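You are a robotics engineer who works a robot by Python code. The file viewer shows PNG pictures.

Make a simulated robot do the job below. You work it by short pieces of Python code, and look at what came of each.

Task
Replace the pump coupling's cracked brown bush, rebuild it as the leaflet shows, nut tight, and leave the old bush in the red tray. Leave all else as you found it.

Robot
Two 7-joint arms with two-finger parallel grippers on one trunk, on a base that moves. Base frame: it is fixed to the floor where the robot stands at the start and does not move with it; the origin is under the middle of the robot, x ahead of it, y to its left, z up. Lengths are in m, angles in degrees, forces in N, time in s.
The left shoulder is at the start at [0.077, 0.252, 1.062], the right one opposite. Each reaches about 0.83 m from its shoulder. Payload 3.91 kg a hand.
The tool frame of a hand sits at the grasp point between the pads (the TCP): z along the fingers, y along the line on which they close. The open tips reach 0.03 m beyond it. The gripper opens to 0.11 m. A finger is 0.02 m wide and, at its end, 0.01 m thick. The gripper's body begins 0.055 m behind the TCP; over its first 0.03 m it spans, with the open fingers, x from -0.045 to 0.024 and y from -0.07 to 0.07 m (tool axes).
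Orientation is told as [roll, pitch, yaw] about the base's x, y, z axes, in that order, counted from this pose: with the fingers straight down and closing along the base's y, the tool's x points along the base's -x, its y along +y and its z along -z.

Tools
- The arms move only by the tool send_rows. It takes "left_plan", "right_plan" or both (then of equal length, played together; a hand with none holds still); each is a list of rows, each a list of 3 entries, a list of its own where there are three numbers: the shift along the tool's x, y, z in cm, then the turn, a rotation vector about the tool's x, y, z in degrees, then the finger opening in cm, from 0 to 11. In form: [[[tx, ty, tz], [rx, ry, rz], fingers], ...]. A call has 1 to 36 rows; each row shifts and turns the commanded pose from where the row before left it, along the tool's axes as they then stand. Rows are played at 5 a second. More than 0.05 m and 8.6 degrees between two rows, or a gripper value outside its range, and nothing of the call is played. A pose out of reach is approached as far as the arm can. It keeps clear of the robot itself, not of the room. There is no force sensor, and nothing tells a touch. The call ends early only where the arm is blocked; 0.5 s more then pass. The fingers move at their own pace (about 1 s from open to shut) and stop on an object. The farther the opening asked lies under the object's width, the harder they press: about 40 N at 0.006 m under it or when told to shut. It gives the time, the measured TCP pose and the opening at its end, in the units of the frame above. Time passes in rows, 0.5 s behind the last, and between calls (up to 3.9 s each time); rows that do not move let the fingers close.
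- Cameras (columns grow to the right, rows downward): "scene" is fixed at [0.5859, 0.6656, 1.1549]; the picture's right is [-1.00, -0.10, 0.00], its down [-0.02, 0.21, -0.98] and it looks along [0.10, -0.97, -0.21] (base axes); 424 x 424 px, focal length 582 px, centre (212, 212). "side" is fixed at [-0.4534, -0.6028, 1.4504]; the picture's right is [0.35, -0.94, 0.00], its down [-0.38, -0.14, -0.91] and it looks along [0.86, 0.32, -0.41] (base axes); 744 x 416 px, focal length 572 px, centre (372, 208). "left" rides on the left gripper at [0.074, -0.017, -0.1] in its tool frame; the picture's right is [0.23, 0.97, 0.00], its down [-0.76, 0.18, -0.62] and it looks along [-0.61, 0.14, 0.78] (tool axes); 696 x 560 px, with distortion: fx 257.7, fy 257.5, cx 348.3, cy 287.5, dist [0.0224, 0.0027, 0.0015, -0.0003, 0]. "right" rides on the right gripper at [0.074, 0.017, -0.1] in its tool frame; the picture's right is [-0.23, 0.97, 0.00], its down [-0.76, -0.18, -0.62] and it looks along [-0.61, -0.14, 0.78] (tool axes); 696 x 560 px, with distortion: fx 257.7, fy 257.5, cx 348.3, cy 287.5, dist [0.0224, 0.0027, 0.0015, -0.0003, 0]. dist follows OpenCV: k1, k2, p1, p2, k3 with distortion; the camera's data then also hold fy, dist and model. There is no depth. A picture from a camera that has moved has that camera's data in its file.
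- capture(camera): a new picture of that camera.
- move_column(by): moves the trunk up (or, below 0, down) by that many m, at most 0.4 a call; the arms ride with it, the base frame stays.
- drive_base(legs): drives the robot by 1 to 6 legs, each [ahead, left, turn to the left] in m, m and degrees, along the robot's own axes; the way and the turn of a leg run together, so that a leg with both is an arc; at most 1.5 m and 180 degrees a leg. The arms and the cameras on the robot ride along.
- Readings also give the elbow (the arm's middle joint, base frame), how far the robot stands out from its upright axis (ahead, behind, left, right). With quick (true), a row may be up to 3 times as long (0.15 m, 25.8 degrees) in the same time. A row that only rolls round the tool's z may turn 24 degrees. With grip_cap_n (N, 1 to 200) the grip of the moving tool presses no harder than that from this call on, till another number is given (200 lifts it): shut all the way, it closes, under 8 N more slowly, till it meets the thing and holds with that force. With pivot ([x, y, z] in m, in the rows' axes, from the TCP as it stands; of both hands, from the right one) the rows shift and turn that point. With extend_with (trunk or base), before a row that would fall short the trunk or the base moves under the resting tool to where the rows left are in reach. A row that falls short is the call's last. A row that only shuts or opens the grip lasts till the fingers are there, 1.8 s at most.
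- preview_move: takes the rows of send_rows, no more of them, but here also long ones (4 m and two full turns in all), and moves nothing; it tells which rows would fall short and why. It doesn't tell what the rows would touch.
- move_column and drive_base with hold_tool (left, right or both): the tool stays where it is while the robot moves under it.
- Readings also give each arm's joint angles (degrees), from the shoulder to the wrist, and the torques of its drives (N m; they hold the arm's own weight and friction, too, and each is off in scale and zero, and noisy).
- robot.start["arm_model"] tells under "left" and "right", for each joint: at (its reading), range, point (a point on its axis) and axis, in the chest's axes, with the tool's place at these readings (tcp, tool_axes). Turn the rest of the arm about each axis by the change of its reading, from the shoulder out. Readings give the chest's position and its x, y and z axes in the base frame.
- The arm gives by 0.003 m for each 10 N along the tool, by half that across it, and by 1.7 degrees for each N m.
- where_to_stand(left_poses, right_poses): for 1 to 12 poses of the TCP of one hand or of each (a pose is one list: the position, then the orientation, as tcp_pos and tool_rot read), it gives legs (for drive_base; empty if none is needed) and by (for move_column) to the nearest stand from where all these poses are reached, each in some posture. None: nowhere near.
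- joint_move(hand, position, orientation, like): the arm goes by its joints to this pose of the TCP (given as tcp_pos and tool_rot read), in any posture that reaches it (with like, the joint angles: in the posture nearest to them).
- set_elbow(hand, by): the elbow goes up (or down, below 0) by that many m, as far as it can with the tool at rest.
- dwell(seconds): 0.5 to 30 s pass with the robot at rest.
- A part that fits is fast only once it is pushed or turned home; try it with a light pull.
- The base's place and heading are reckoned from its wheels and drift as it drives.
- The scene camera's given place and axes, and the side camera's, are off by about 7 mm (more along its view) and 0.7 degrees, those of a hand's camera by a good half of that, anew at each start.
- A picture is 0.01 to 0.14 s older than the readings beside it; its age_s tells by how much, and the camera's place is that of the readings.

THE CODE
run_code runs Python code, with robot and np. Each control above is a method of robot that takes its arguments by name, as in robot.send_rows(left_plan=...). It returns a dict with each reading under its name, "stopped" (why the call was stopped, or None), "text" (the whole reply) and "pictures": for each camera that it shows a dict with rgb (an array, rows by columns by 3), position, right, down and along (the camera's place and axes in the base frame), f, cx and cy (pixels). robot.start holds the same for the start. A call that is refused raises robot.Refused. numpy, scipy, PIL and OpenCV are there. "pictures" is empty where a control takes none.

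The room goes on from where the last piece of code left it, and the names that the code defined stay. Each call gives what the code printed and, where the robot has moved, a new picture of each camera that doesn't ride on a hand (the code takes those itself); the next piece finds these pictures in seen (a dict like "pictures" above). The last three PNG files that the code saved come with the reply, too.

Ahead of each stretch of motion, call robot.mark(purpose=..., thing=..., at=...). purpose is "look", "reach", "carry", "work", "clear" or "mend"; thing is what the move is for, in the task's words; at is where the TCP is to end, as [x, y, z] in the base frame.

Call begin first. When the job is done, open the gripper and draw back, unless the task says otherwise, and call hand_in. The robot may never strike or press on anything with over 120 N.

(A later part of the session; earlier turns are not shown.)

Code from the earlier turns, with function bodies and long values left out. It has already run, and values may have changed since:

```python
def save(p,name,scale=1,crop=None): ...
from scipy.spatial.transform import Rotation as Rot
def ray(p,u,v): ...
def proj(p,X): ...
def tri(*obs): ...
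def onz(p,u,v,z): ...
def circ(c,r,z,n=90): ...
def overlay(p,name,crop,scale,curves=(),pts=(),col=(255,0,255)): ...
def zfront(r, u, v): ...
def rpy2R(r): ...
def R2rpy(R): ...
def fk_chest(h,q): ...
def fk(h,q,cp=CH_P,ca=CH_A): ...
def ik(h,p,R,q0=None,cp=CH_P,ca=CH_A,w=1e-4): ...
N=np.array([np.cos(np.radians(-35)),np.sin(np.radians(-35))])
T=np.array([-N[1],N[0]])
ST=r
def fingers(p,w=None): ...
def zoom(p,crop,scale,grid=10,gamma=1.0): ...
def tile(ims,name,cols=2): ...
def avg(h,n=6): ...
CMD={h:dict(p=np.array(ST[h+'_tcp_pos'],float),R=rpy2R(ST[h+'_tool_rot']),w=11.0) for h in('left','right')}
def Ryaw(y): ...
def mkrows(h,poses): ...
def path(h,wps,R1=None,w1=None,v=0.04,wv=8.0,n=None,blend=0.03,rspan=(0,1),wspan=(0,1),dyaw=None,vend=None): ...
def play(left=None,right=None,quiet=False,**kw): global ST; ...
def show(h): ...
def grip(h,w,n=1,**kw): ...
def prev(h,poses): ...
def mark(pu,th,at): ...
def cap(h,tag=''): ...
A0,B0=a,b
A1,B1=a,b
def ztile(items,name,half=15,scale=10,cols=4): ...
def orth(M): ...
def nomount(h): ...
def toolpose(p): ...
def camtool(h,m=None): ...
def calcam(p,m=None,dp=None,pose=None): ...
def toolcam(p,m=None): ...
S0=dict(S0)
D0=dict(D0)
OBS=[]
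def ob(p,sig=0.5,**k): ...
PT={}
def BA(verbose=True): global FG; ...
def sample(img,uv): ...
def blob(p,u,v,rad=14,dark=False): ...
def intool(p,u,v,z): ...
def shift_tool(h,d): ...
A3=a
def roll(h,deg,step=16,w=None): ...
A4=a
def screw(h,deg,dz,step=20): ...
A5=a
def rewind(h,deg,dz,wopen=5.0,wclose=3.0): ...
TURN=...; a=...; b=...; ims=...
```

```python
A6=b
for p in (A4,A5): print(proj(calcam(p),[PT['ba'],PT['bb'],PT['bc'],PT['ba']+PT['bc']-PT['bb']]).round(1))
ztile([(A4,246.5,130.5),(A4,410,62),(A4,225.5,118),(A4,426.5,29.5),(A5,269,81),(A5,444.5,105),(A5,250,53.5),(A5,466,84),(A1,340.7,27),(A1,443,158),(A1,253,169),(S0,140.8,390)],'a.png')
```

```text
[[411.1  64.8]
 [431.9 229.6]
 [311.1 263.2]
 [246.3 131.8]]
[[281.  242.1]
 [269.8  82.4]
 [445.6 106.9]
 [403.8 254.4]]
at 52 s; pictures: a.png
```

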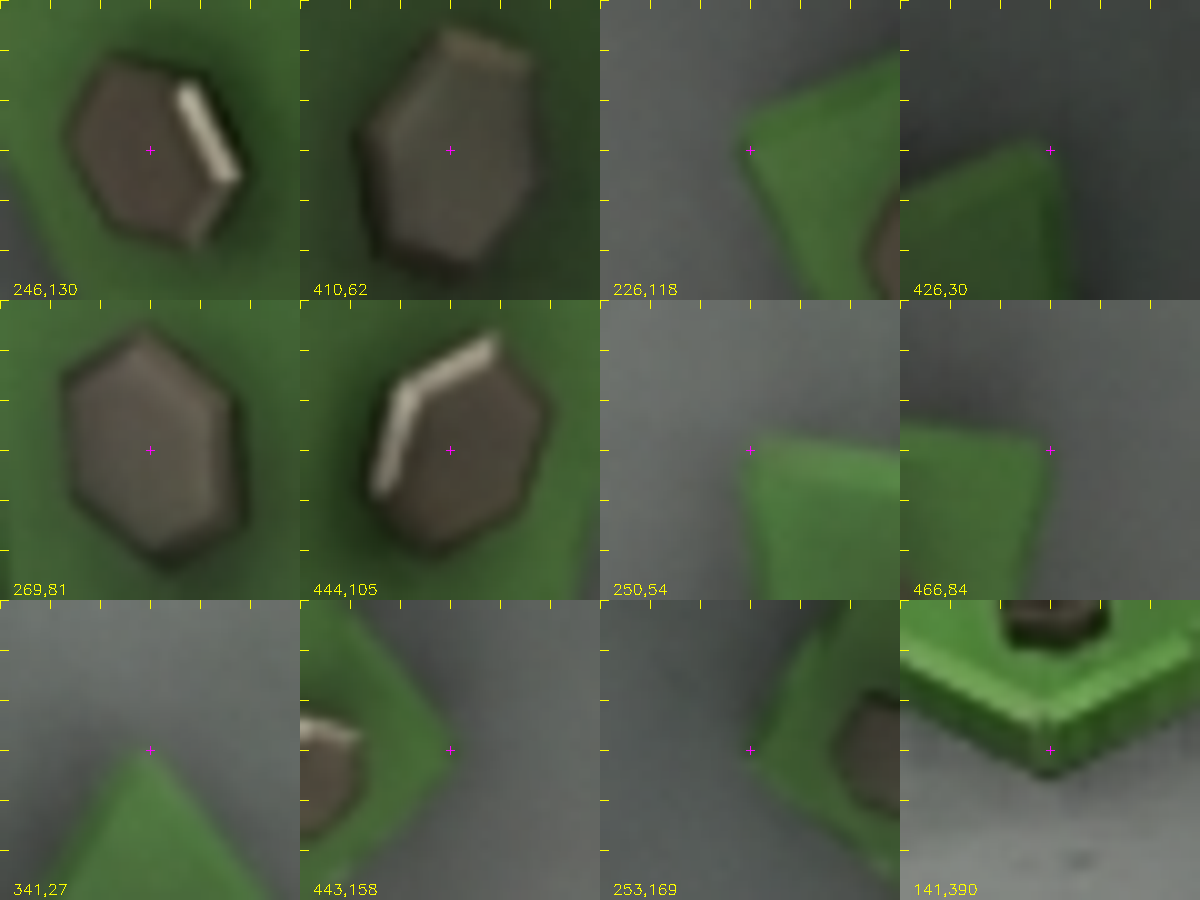

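```python
ob(A4,bd=(245.4,130.1),ba=(410.4,63.3)); ob(A4,0.4,stud=blob(A4,349,256,18)[0])
ob(A5,bb=(268.8,81.8),bc=(445.4,105.7)); ob(A5,0.6,stud=(348.62,254.45))
ob(A3,0.3,stud=(349.15,256.38))
ob(A5,0.7,cb=(249.2,52.5)); ob(A1,0.7,cb=(340.4,25.8)); ob(S0,0.7,cb=(140.8,388.3))
PT['bd']=PT['ba']+PT['bc']-PT['bb']
OBS.append((B0,'bd',np.array([680/1.5,312/1.5]),1.5))
BA()
cs=calcam(S0); cd=calcam(D0)
o,d=ray(cs,140.8,392.9); t=((PT['cb'][:2]-o[:2])@d[:2])/(d[:2]@d[:2]); print('table by plate',o+t*d)
print('table by bush',tri((cs,340+301/8,240+345/8),(cd,350+320/8,280+358/8)))
def nt(X): return np.array([X[:2]@N,X[:2]@T]).round(3)
def W(n,t,z): return np.r_[n*N+t*T,z]
print('stud',nt(PT['stud']),'bush',nt(PT['bush']),'r0',nt(PT['r0']),'r5',nt(PT['r5']))
c=calcam(A1)
for uv in[(709,308),(787,405),(1010,277),(973,138)]: print('tray',nt(onz(c,uv[0]/1.5,uv[1]/1.5,0.853)))
print('tray tri',tri((c,709/1.5,308/1.5),(calcam(A0),170+530/4*1-3,180+268/4)),tri((c,973/1.5,138/1.5),(calcam(A0),170+814/4,180+341/4)))
c=calcam(A0)
for uv in[(1029,215),(480,0),(775,472)]: print('table',nt(onz(c,uv[0]/1.5,uv[1]/1.5,0.823)))
```

```text
rms [np.float64(0.34), np.float64(0.56), np.float64(0.73)] FG [-0.26  1.26 -0.1 ]
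left [-1.4  0.3  1.9] [ 0.2  -0.14  0.37] +- [0.5 0.3 0.7]
right [-3.8  0.8  3.4] [0.03 0.19 0.15] +- [0.5 0.4 0.7]
scene [8.  1.6 2.5] [-0.05 -0.58 -0.88] +- [2.3 3.  2.7]
side [-3.   5.4  1.8] [ 0.06 -0.29  0.45] +- [6.4 6.9 5.2]
ba [ 0.6487 -0.0418  0.834 ] [0.5 0.4 1.1]
bb [0.7285 0.0632 0.8343] [0.4 0.5 1.1]
bc [ 0.8339 -0.0174  0.8349] [0.6 0.5 1.3]
bd [ 0.7543 -0.1231  0.8314] [2.7 1.8 8.6]
bush [ 0.3917 -0.3138  0.8507] [1.3 1.4 1.9]
cb [0.7265 0.0824 0.8281] [0.5 0.6 1.3]
r0 [ 0.7142 -0.3345  0.8449] [1.  1.4 1.8]
r1 [ 0.6904 -0.3691  0.8446] [1.  1.5 1.8]
r2 [ 0.6659 -0.4031  0.8448] [1.  1.7 1.9]
r3 [ 0.6416 -0.4377  0.8452] [1.1 1.8 2. ]
r4 [ 0.6181 -0.472   0.8449] [1.2 2.  2.2]
r5 [ 0.5924 -0.5062  0.8451] [1.5 2.2 2.3]
stud [ 0.7411 -0.0296  0.9552] [0.3 0.3 0.7]
table by plate [0.72631938 0.08239816 0.82226708]
table by bush (array([ 0.3917, -0.3135,  0.82  ]), [0.0001, 0.0001])
stud [0.624 0.401] bush [ 0.501 -0.032] r0 [0.777 0.136] r5 [ 0.776 -0.075]
tray [0.765 0.466]
tray [0.901 0.458]
tray [0.913 0.616]
tray [0.795 0.624]
tray tri (array([ 0.9034, -0.0647,  0.8497]), [0.0089, 0.0089]) (array([0.9994, 0.0553, 0.8639]), [0.0004, 0.0004])
table [0.473 1.047]
table [0.445 0.448]
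table [0.874 1.034]
at 52 s; pictures: none, as the robot has not moved
```

```python
ZT=0.8215
NUTP=W(0.53,0.57,0.8545); NUTYAW=-150
c=CMD['left']; p0=c['p'].copy(); STUDCMD=p0.copy()
ps=path('left',[p0+[0,0,.035],np.r_[NUTP[:2],p0[2]+.03],NUTP+[0,0,.012]],Ryaw(NUTYAW),v=0.035,blend=[0.025,0.07],rspan=(.1,.8))
ps+=[(NUTP+[0,0,.006],Ryaw(NUTYAW),3.0),(NUTP+[0,0,.002],Ryaw(NUTYAW),3.0),(NUTP,Ryaw(NUTYAW),3.0)]
prev('left',ps)
mark('carry','nut',NUTP)
play(left=ps)
a=cap('left','nutdown'); print(calcam(a)['P'])
save(a,'a.png',2,(100,0,600,350)); save(cap('scene'),'b.png',4,(0,210,240,424))
```

```text
every row is in reach
left t 55.1 tcp [0.7632, 0.1645, 0.8568] rot [-0.3, 0.1, -150.3] w 0.0367 | err mm [2.1 1.6 2.3] deg [ 0.3  0.1 -0.3] 
   q [107.9, 63.4, -109.7, 136.1, -110.4, 75.1, 140.3] tau [10.09, 1.05, 4.87, 1.38, -0.02, -0.01, 0.0]
[0.76258338 0.16439112 0.85649387]
at 55 s; pictures: scene, side, a.png, b.png
```

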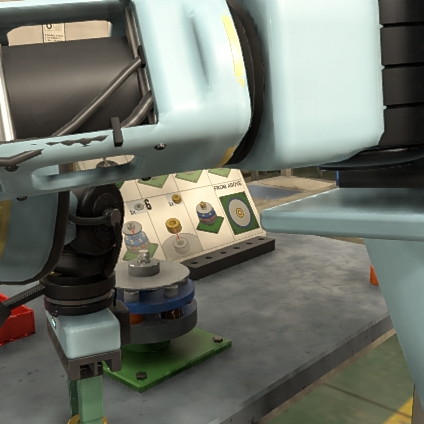

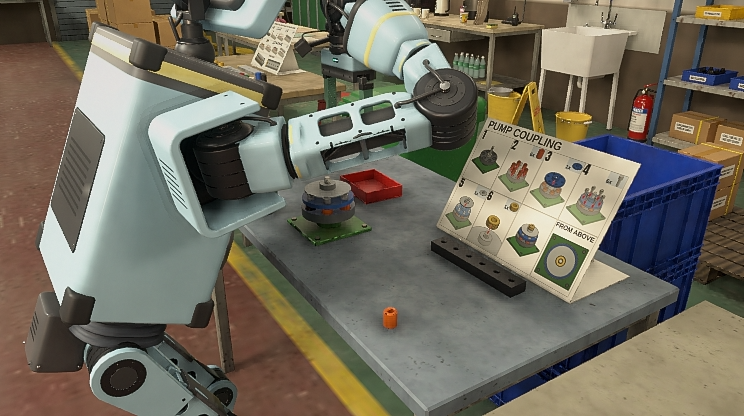

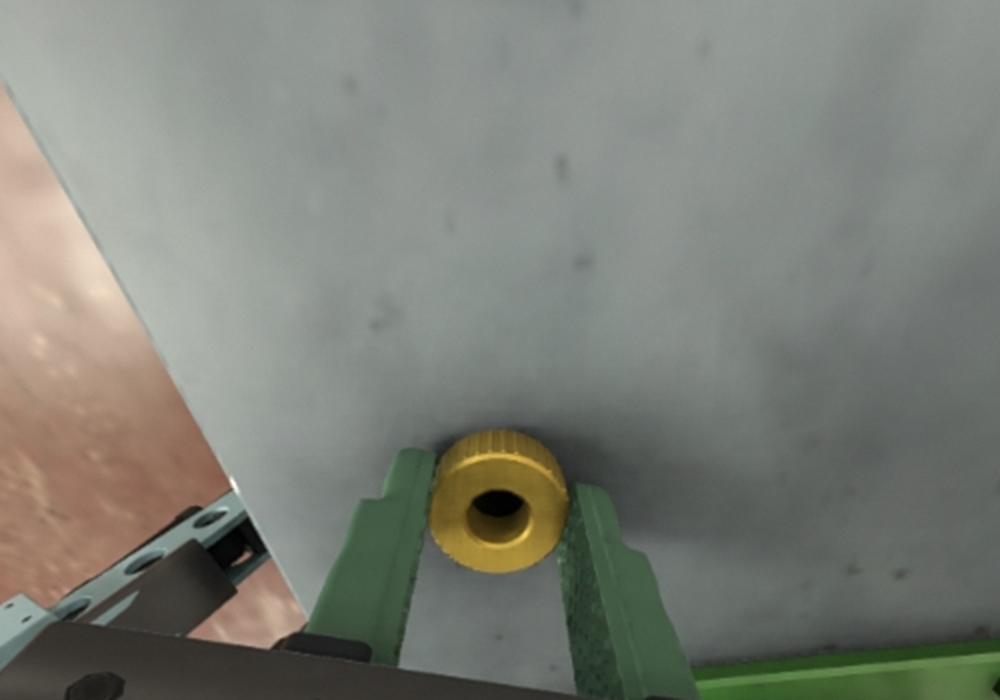

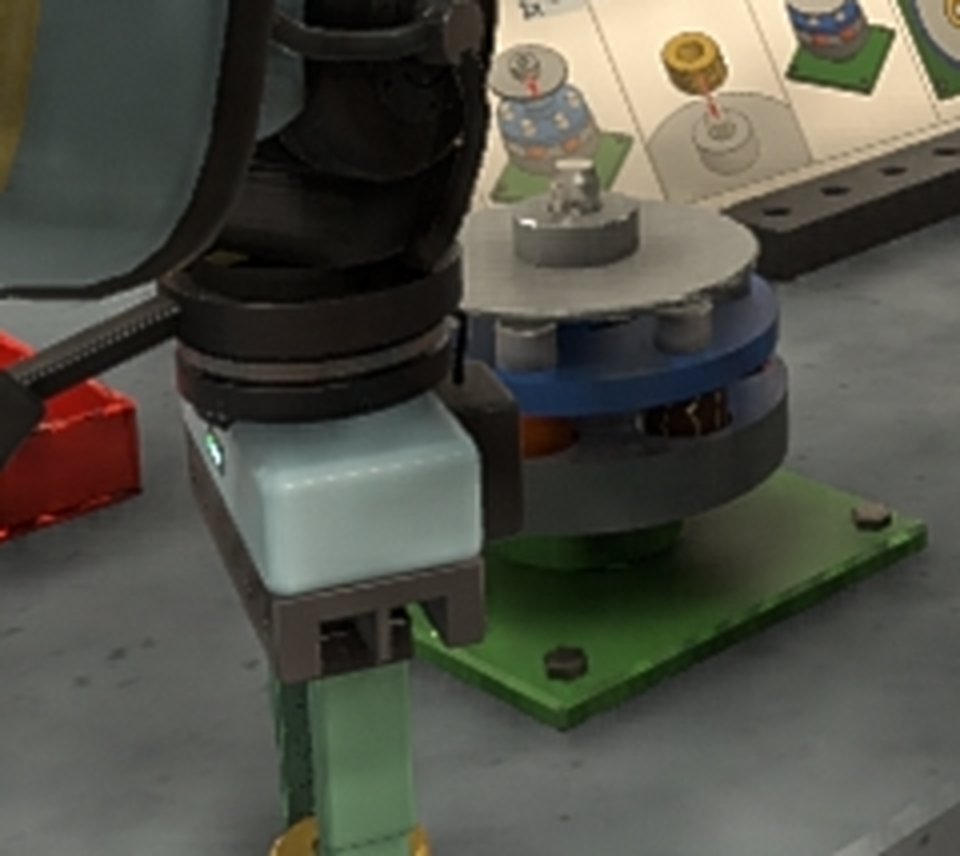

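```python
AX=PT['stud'][:2].copy()
def zfront2(r,u,v):
    o,d=ray(cs,50+u/7,230+v/7); a=d[:2]@d[:2]; b=2*d[:2]@(o[:2]-AX); c=(o[:2]-AX)@(o[:2]-AX)-r*r
    return round(float((o+(-b-np.sqrt(b*b-4*a*c))/2/a*d)[2]),4)
print({n:zfront2(*a) for n,a in dict(nuttop=(.019,655,178),nutbot=(.019,657,250),bossbot=(.0203,660,324),covtop=(.06,660,408),covbot=(.06,660,425),bluetop=(.066,662,531),bluebot=(.066,662,588),hubtop=(.0685,665,676),pinbot=(.057,572,511),pintop=(.057,572,447)).items()})
c=CMD['left']
mark('clear','nut',c['p'])
play(left=[(c['p']-[0,0,.001],c['R'],3.0),(c['p']-[0,0,.001],c['R'],5.6)])
a=cap('left','nutrel'); NUTREL=a; print(calcam(a)['P'])
COVG=np.r_[STUDCMD[:2],0.9615]
mark('reach','cover',COVG)
p0=c['p'].copy()
play(left=path('left',[np.r_[p0[:2],1.012],np.r_[COVG[:2],1.012],COVG],v=0.04,blend=[0.05,0.02]))
b=cap('left','cov1'); cb=calcam(b); print(cb['P'],cb['R'].T@(PT['stud']-cb['P'])*1e3)
tile([zoom(x,(270,180,430,340),4) for x in (a,b)],'a.png'); save(cap('scene'),'b.png',6,(80,210,210,350))
```

```text
{'nuttop': 0.9544, 'nutbot': 0.9412, 'bossbot': 0.928, 'covtop': 0.9265, 'covbot': 0.9235, 'bluetop': 0.907, 'bluebot': 0.8969, 'hubtop': 0.8823, 'pinbot': 0.9071, 'pintop': 0.9185}
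left t 55.9 tcp [0.7631, 0.1616, 0.8535] rot [-0.2, 0.1, -150.2] w 0.0557 | err mm [ 2.  -1.3  0. ] deg [ 0.2  0.  -0.2] 
   q [107.6, 63.2, -109.8, 135.9, -110.9, 74.9, 140.5] tau [10.56, 0.02, 5.62, 0.68, 0.02, 0.09, -0.14]
[0.76221095 0.16270461 0.8538168 ]
left t 58.9 tcp [0.7416, -0.0302, 0.9604] rot [-0.2, 0.1, -150.3] w 0.0557 | err mm [ 1.6 -2.  -1.1] deg [ 0.2  0.  -0.3] 
   q [119.7, 28.9, -99.3, 113.8, -87.8, 82.2, 148.9] tau [16.04, 0.69, 7.55, -1.71, 0.14, 0.24, -0.07]
[ 0.74147978 -0.02995483  0.96111345] [-0.16678421 -0.53533383  5.95497265]
at 59 s; pictures: scene, side, a.png, b.png
```

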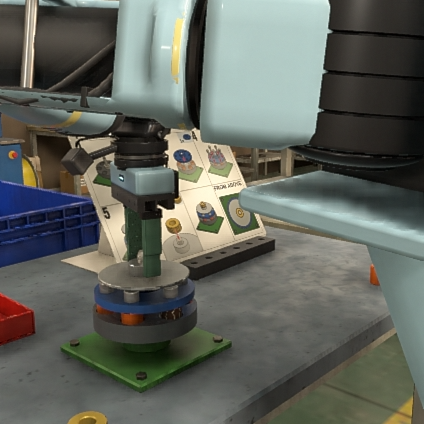

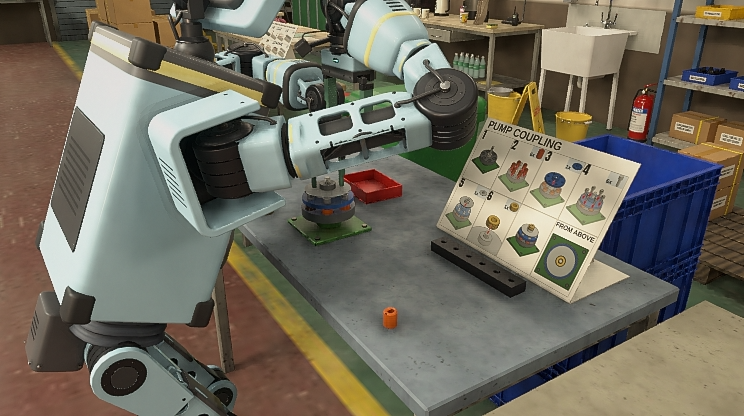

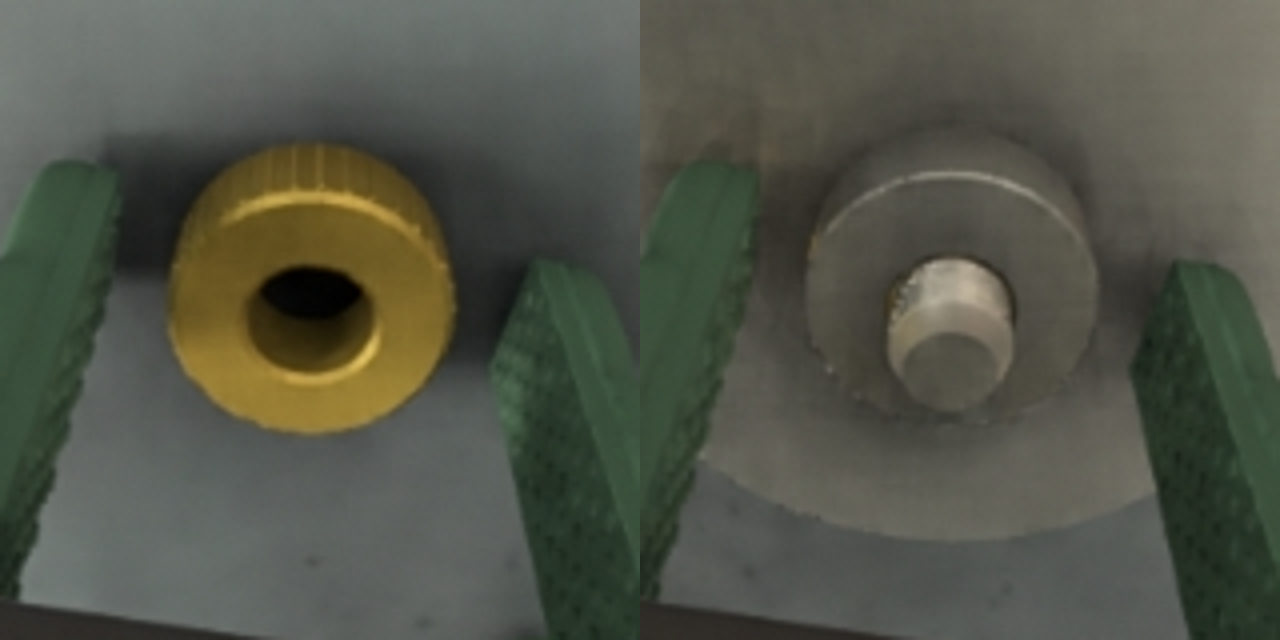

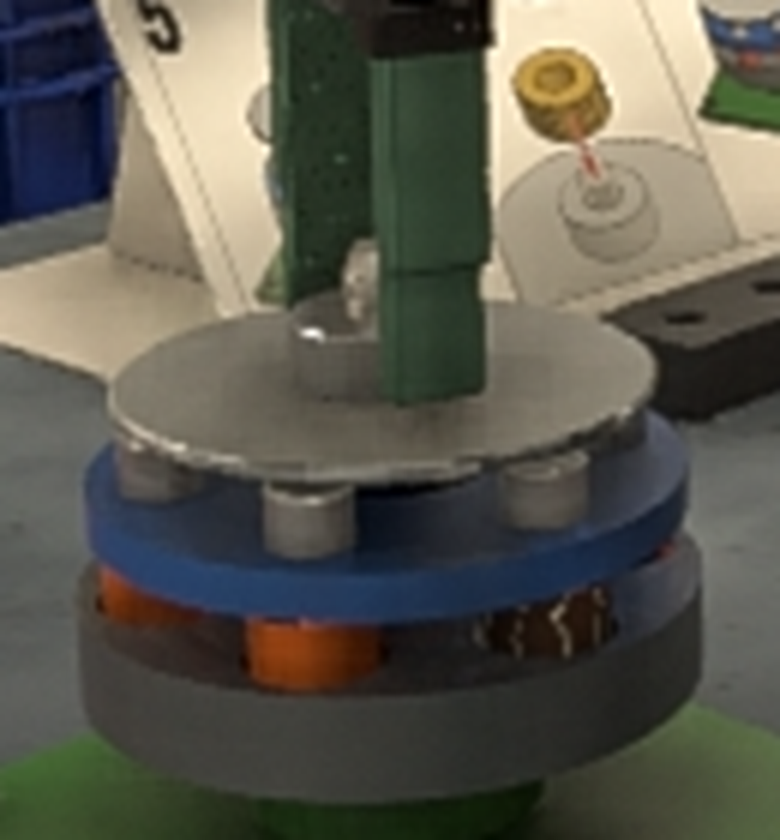

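```python
COV1=b
c=CMD['left']
mark('carry','cover',COVG+[0,0,.05])
play(left=[(c['p'],c['R'],3.0)],quiet=True)
COV2=cap('left','cov2'); print(ST['left_gripper_width'],calcam(COV2)['P'])
play(left=path('left',[COVG+[0,0,.052]],v=0.014))
a=cap('left','cov3'); COV3=a
tile([zoom(x,(220,90,480,340),2.5) for x in (COV2,a)],'a.png'); S3=cap('scene'); save(S3,'b.png',6,(80,190,210,350))
b=cap('right','cov3'); save(b,'c.png',4,(430,60,660,260))
```

```text
0.0366 [ 0.74128011 -0.02971363  0.96126776]
left t 61.8 tcp [0.7418, -0.0304, 1.0127] rot [-0.2, 0.1, -150.3] w 0.0366 | err mm [ 1.8 -2.2 -0.8] deg [ 0.2  0.  -0.3] 
   q [124.0, 29.3, -95.1, 113.6, -81.9, 86.6, 148.1] tau [16.23, 0.12, 7.84, -3.05, 0.13, 0.2, -0.06]
at 62 s; pictures: scene, side, a.png, b.png, c.png
```

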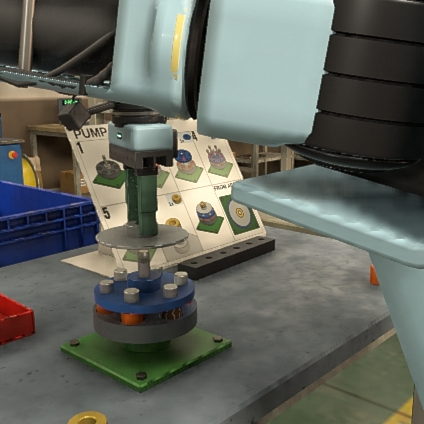

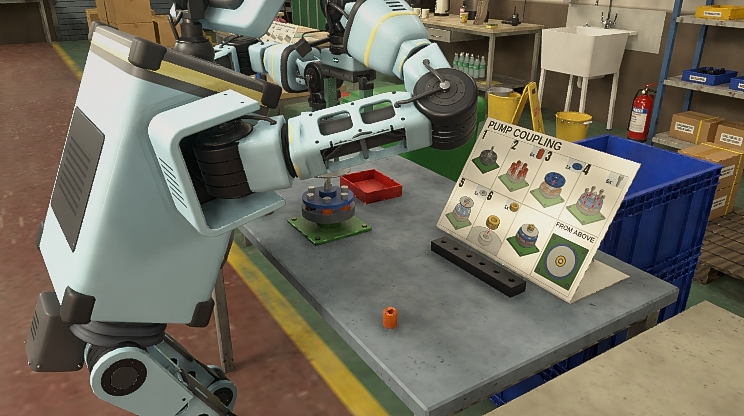

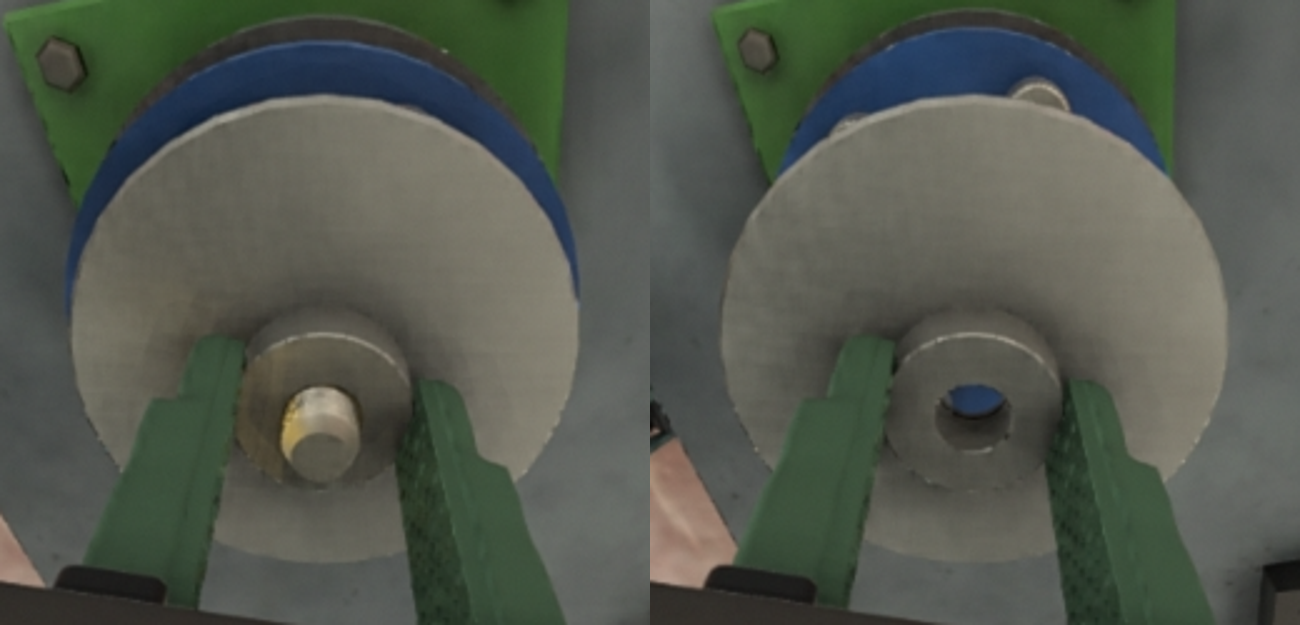

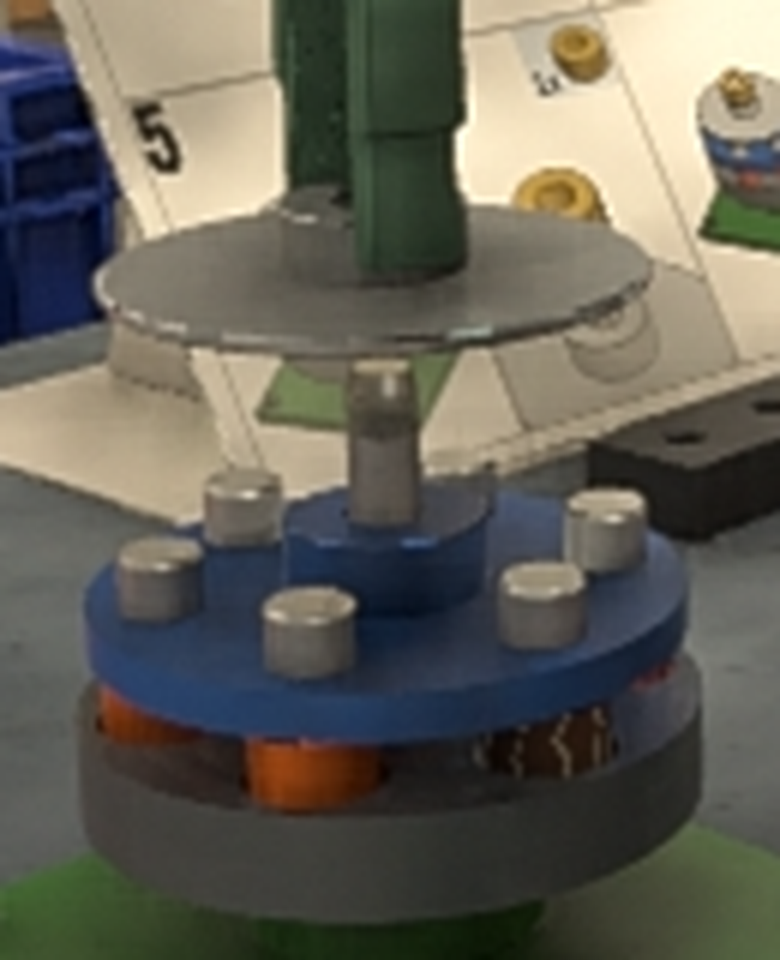

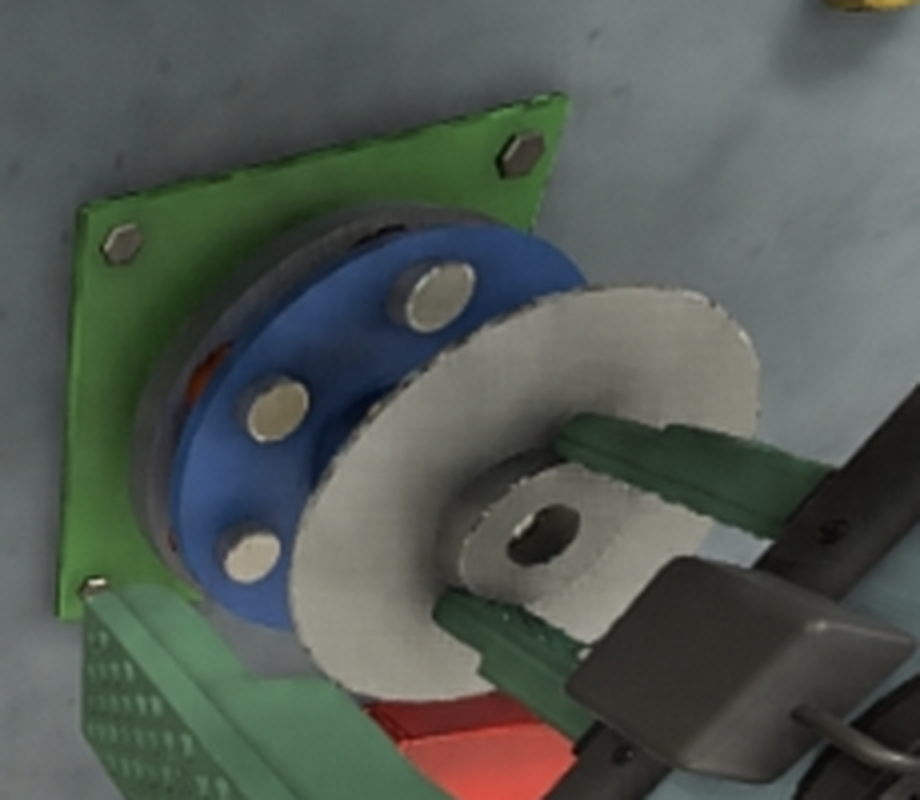

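```python
COVP=W(0.655,0.615,0.859)
c=CMD['left']; p0=c['p'].copy()
ps=path('left',[np.r_[COVP[:2],p0[2]],COVP+[0,0,.012]],v=0.035,blend=[0.075])
ps+=[(COVP+[0,0,.006],c['R'],3.0),(COVP+[0,0,.002],c['R'],3.0),(COVP,c['R'],3.0)]
prev('left',ps)
mark('carry','cover',COVP)
play(left=ps)
a=cap('left','covdown'); print(calcam(a)['P'])
save(a,'a.png',2,(100,0,600,350))
b=cap('right','pins0'); B2=b; save(b,'c.png',4,(430,60,660,260))
```

```text
every row is in reach
left t 65.2 tcp [0.892, 0.1292, 0.8599] rot [-0.2, 0.1, -150.3] w 0.0366 | err mm [2.7 1.1 0.9] deg [ 0.2  0.  -0.3] 
   q [109.5, 58.2, -105.1, 109.9, -98.9, 73.3, 117.8] tau [13.01, 0.73, 7.32, 0.01, 0.19, 0.0, -0.04]
[0.89139811 0.12909751 0.85932758]
at 65 s; pictures: scene, side, a.png, c.png
```

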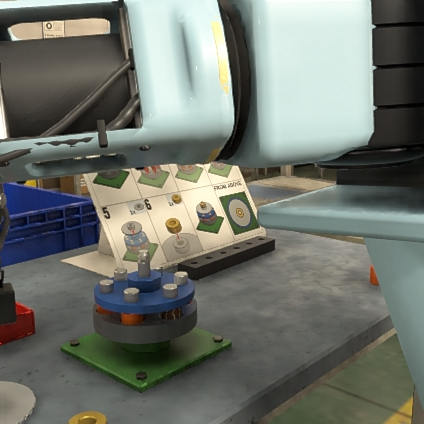

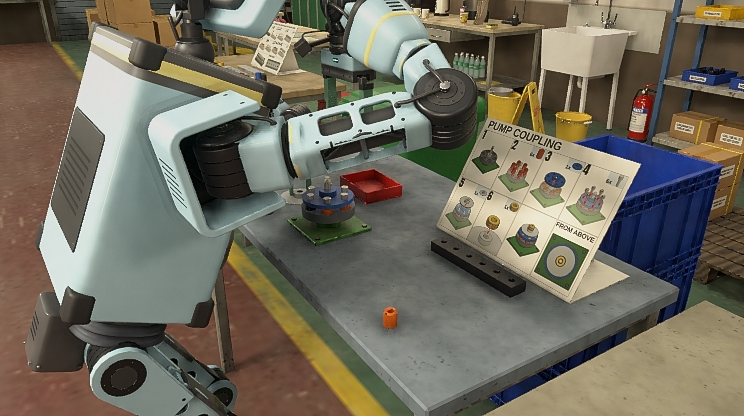

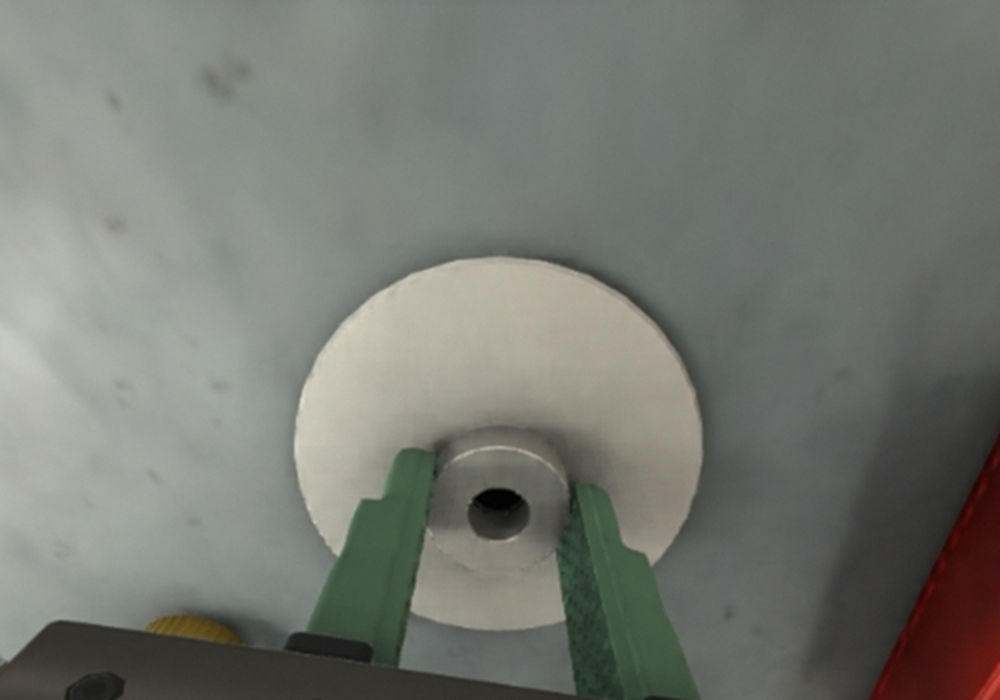

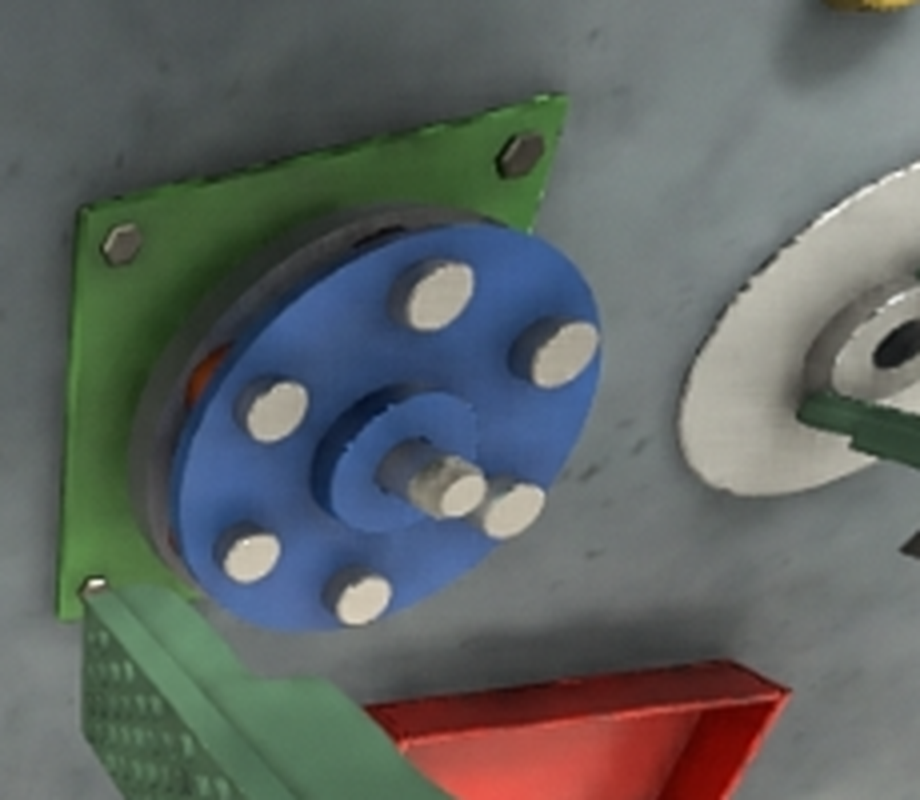

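```python
c=CMD['left']; p0=c['p'].copy()
PARK=W(0.62,0.66,1.02)
mark('clear','cover',PARK)
play(left=[(p0,c['R'],5.6)],quiet=True)
COVREL=cap('left','covrel')
play(left=path('left',[p0+[0,0,.06],PARK],Ryaw(150),6.2,v=0.04,blend=0.04,rspan=(.2,1),wspan=(.2,1)))
a=cap('left','park'); A7=a; save(a,'a.png',1.5)
b=cap('right','pins0'); B2=b
S4=cap('scene')
g=lambda u,v:(430+u/4,60+v/4)
pp=[blob(b,*g(*x),9)[0] for x in[(440,297),(564,354),(514,509),(362,599),(251,557),(277,410)]]
print(pp,[g(*x) for x in[(440,297),(564,354),(514,509),(362,599),(251,557),(277,410)]])
save(S4,'b.png',9,(85,240,205,340)); save(b,'c.png',4,(430,60,660,260))
```

```text
left t 68.8 tcp [0.8889, 0.1847, 1.0201] rot [-0.1, 0.1, 149.9] w 0.0621 | err mm [ 2.5 -0.3  0.1] deg [ 0.  -0.1 -0.1] 
   q [129.0, 70.8, -98.2, 119.1, -83.1, 92.7, 52.6] tau [11.83, -2.52, 6.88, -1.68, 0.18, 0.21, -0.06]
[array([541.5 , 135.04]), array([572.64, 149.28]), array([558.66, 187.81]), array([522.51, 209.57]), array([493.25, 201.8 ]), array([499.31, 163.5 ])] [(540.0, 134.25), (571.0, 148.5), (558.5, 187.25), (520.5, 209.75), (492.75, 199.25), (499.25, 162.5)]
at 69 s; pictures: scene, side, a.png, b.png, c.png
```

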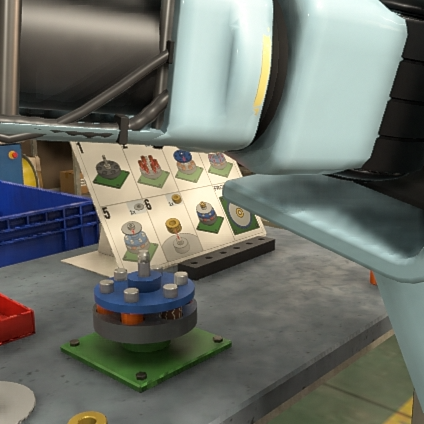

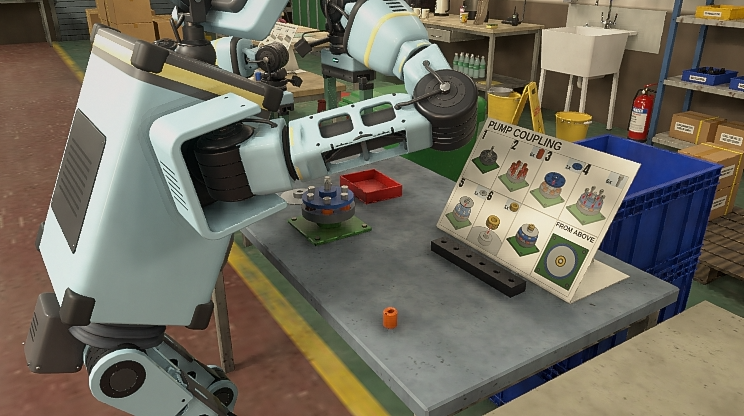

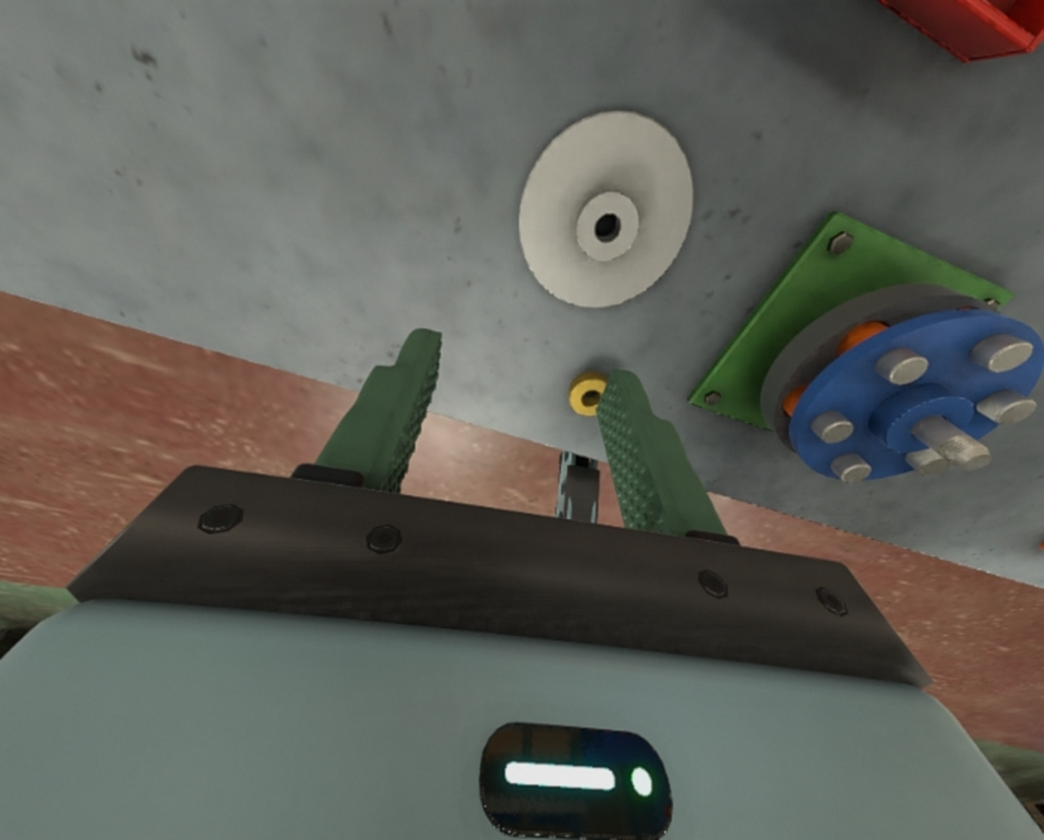

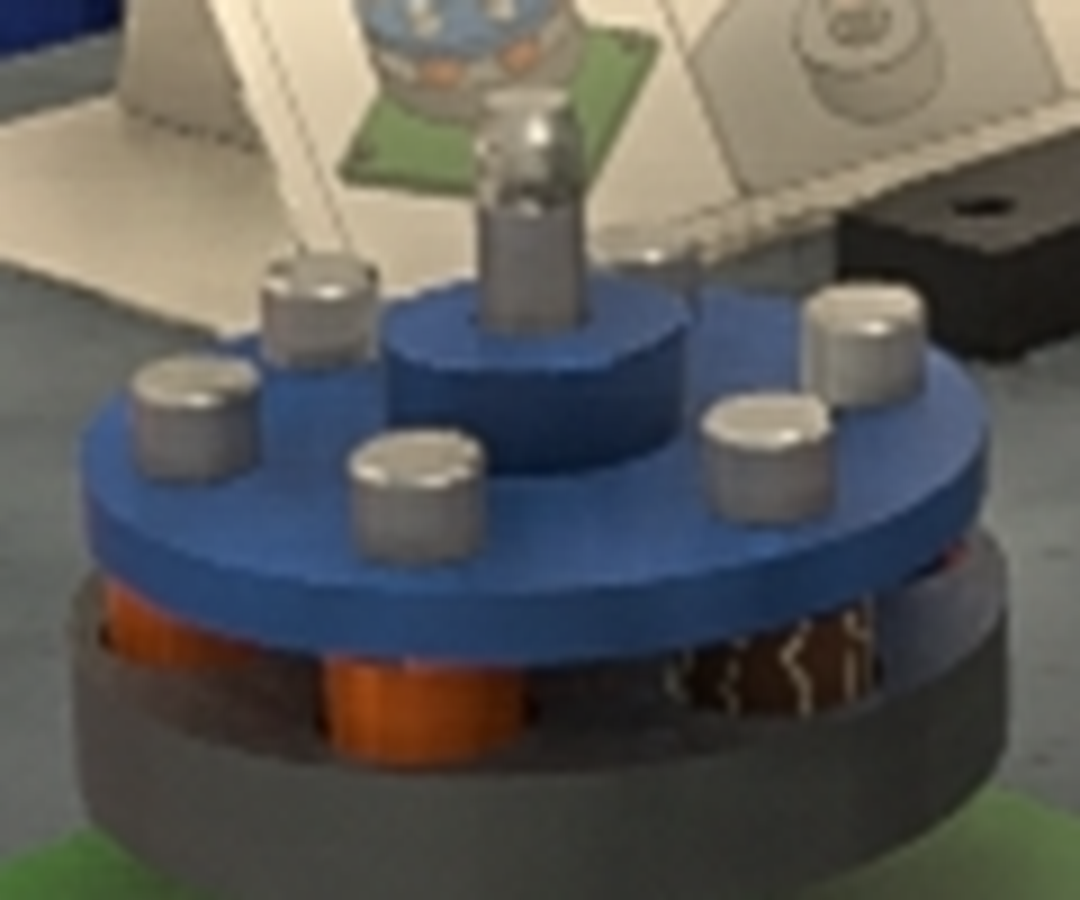

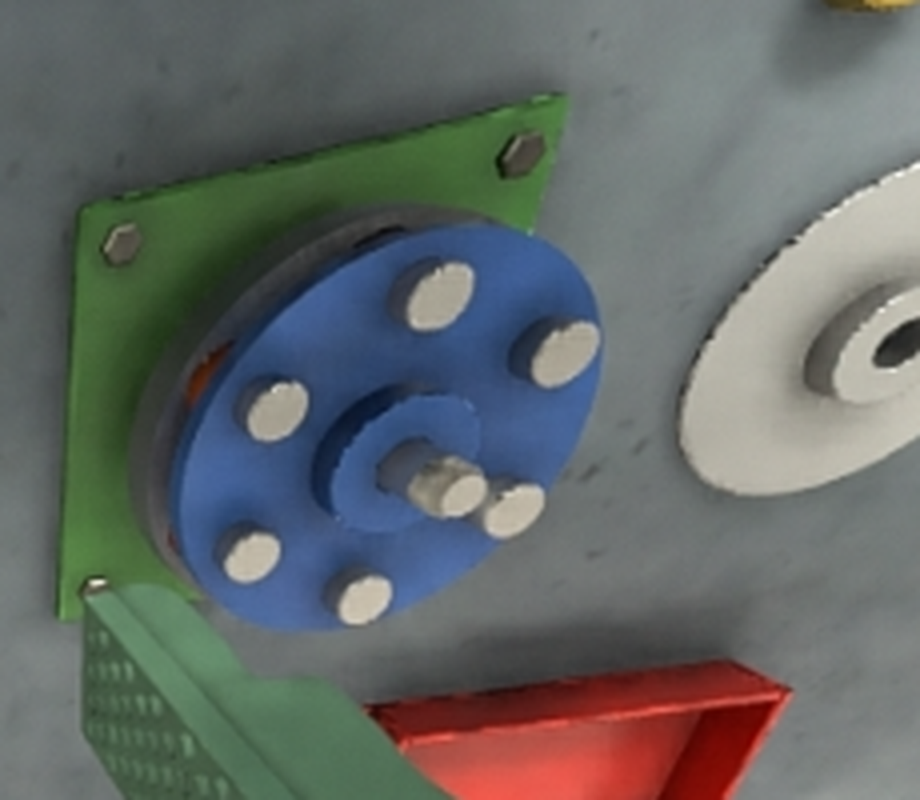

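```python
for i,x in enumerate([(440,297),(564,354),(514,509),(362,599),(251,557),(277,410)]): ob(B2,0.4,**{f'p{i}':g(*x)})
ob(B2,stud=g(462,494),ba=g(124,245),bb=g(523,156))
for i,x in {0:(767,418),1:(417,456),2:(196,377),3:(320,273),5:(864,303)}.items(): ob(S0,0.4,**{f'p{i}':(85+x[0]/9,240+x[1]/9)})
ob(S0,0.7,p4=(85+645/9,240+245/9))
BA()
AX=PT['stud'][:2].copy()
for i in range(6):
    d=PT[f'p{i}'][:2]-AX; print(i,np.linalg.norm(d).round(4),np.degrees(np.arctan2(d[1],d[0])).round(1),nt(PT[f'p{i}']))
CH_P=np.array(ST['chest position']); CH_A=np.array(ST['chest axes'])
q=ST['right_joint angles']
for y in(-65,-35,-5,25):
    print(y,[ik('right',X,Ryaw(y),q,CH_P,CH_A)[:2] for X in (PT['p2']+[0,0,.03],PT['r5']+[0,0,.06])])
```

```text
rms [np.float64(0.37), np.float64(0.56), np.float64(0.71)] FG [-0.26  1.23 -0.11]
left [-1.3  0.3  2. ] [ 0.19 -0.17  0.38] +- [0.5 0.3 0.7]
right [-3.6  0.5  3.4] [-0.1   0.09  0.13] +- [0.4 0.4 0.7]
scene [8.  0.5 1.6] [-0.09 -0.61 -0.88] +- [2.2 2.7 2.6]
side [-1.6  6.3  1.7] [ 0.03 -0.29  0.45] +- [6.2 6.9 5.2]
ba [ 0.6488 -0.0416  0.8344] [0.4 0.4 1. ]
bb [0.7286 0.0631 0.8347] [0.4 0.4 1.1]
bc [ 0.8338 -0.0174  0.8351] [0.6 0.5 1.3]
bd [ 0.7541 -0.1228  0.8321] [2.7 1.8 8.5]
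bush [ 0.3922 -0.3135  0.8509] [1.2 1.4 1.8]
cb [0.7265 0.0823 0.8283] [0.5 0.6 1.3]
p0 [ 7.033e-01 -1.000e-04  9.188e-01] [0.5 0.5 0.9]
p1 [0.7473 0.0181 0.9191] [0.5 0.6 0.9]
p2 [ 0.7848 -0.0107  0.9195] [0.6 0.6 0.9]
p3 [ 0.7787 -0.0588  0.919 ] [0.6 0.6 0.9]
p4 [ 0.7344 -0.0773  0.9187] [0.8 0.6 1.2]
p5 [ 0.6964 -0.0478  0.9194] [0.6 0.6 0.9]
r0 [ 0.7142 -0.3342  0.8452] [1.  1.4 1.7]
r1 [ 0.6905 -0.3687  0.845 ] [1.  1.5 1.8]
r2 [ 0.666  -0.4027  0.8451] [1.  1.6 1.9]
r3 [ 0.6417 -0.4372  0.8456] [1.1 1.8 1.9]
r4 [ 0.6183 -0.4715  0.8453] [1.2 2.  2.1]
r5 [ 0.5927 -0.5057  0.8455] [1.5 2.2 2.2]
stud [ 0.741  -0.0295  0.9552] [0.3 0.3 0.7]
0 0.0478 142.1 [0.576 0.403]
1 0.048 82.5 [0.602 0.443]
2 0.0476 23.2 [0.649 0.441]
3 0.0477 -37.8 [0.672 0.398]
4 0.0482 -97.9 [0.646 0.358]
5 0.0482 -157.7 [0.598 0.36 ]
-65 [(array([110.,  -8., -88.,  76., -95.,  91., -66.]), 0.0), (array([ 102.,   52.,  -82.,   79.,  -97.,   87., -123.]), 0.0)]
-35 [(array([110.,  -8., -89.,  76., -94.,  91., -96.]), 0.0), (array([ 102.,   52.,  -82.,   79.,  -97.,   87., -153.]), 0.0)]
-5 [(array([ 110.,   -8.,  -89.,   76.,  -94.,   90., -126.]), 0.0), (array([ 120.,   53., -110.,   86.,  -90.,   74., -172.]), 0.0115)]
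25 [(array([ 111.,   -8.,  -90.,   76.,  -94.,   90., -156.]), 0.0), (array([ 142.,   44., -147.,  101.,  -98.,   49., -172.]), 0.0334)]
at 69 s; pictures: none, as the robot has not moved
```

```python
PYAW={4:-80,1:-80,0:-60,3:-60,2:-2,5:-2}; RYAW=-80
c=CMD['right']; print(c['p'],ST['right_tcp_pos'],calcam(B2)['P'])
tgt=np.r_[PT['p4'][:2],0.995]
ps=path('right',[np.r_[tgt[:2],1.06],tgt],Ryaw(PYAW[4]),3.2,v=0.04,blend=0.06,rspan=(0,.85),wspan=(0,.8))
prev('right',ps)
mark('reach','pin',tgt)
play(right=ps)
b=cap('right','pin4a'); B3=b; cb=calcam(b); print(cb['P'])
overlay(cb,'a.png',(180,30,520,330),3.5,[circ(PT[f'p{i}'],.0095,.919) for i in range(6)],[PT[k] for k in('stud','ba','bb','bc','bd')])
save(cap('scene'),'b.png',6,(80,190,210,350))
```

```text
[ 0.5428 -0.1716  1.1881] [0.5427, -0.1717, 1.1875] [ 0.54382941 -0.17155467  1.18754418]
every row is in reach
right t 71.3 tcp [0.7346, -0.0772, 0.9953] rot [0.0, 0.0, -80.0] w 0.0315 | err mm [0.2 0.1 0.3] deg [0. 0. 0.] 
   q [121.3, 6.4, -94.1, 92.7, -83.0, 86.3, -48.7] tau [18.06, 0.16, 8.11, -0.53, -0.03, -0.06, 0.07]
[ 0.7350636  -0.07763864  0.99468245]
at 71 s; pictures: scene, side, a.png, b.png
```

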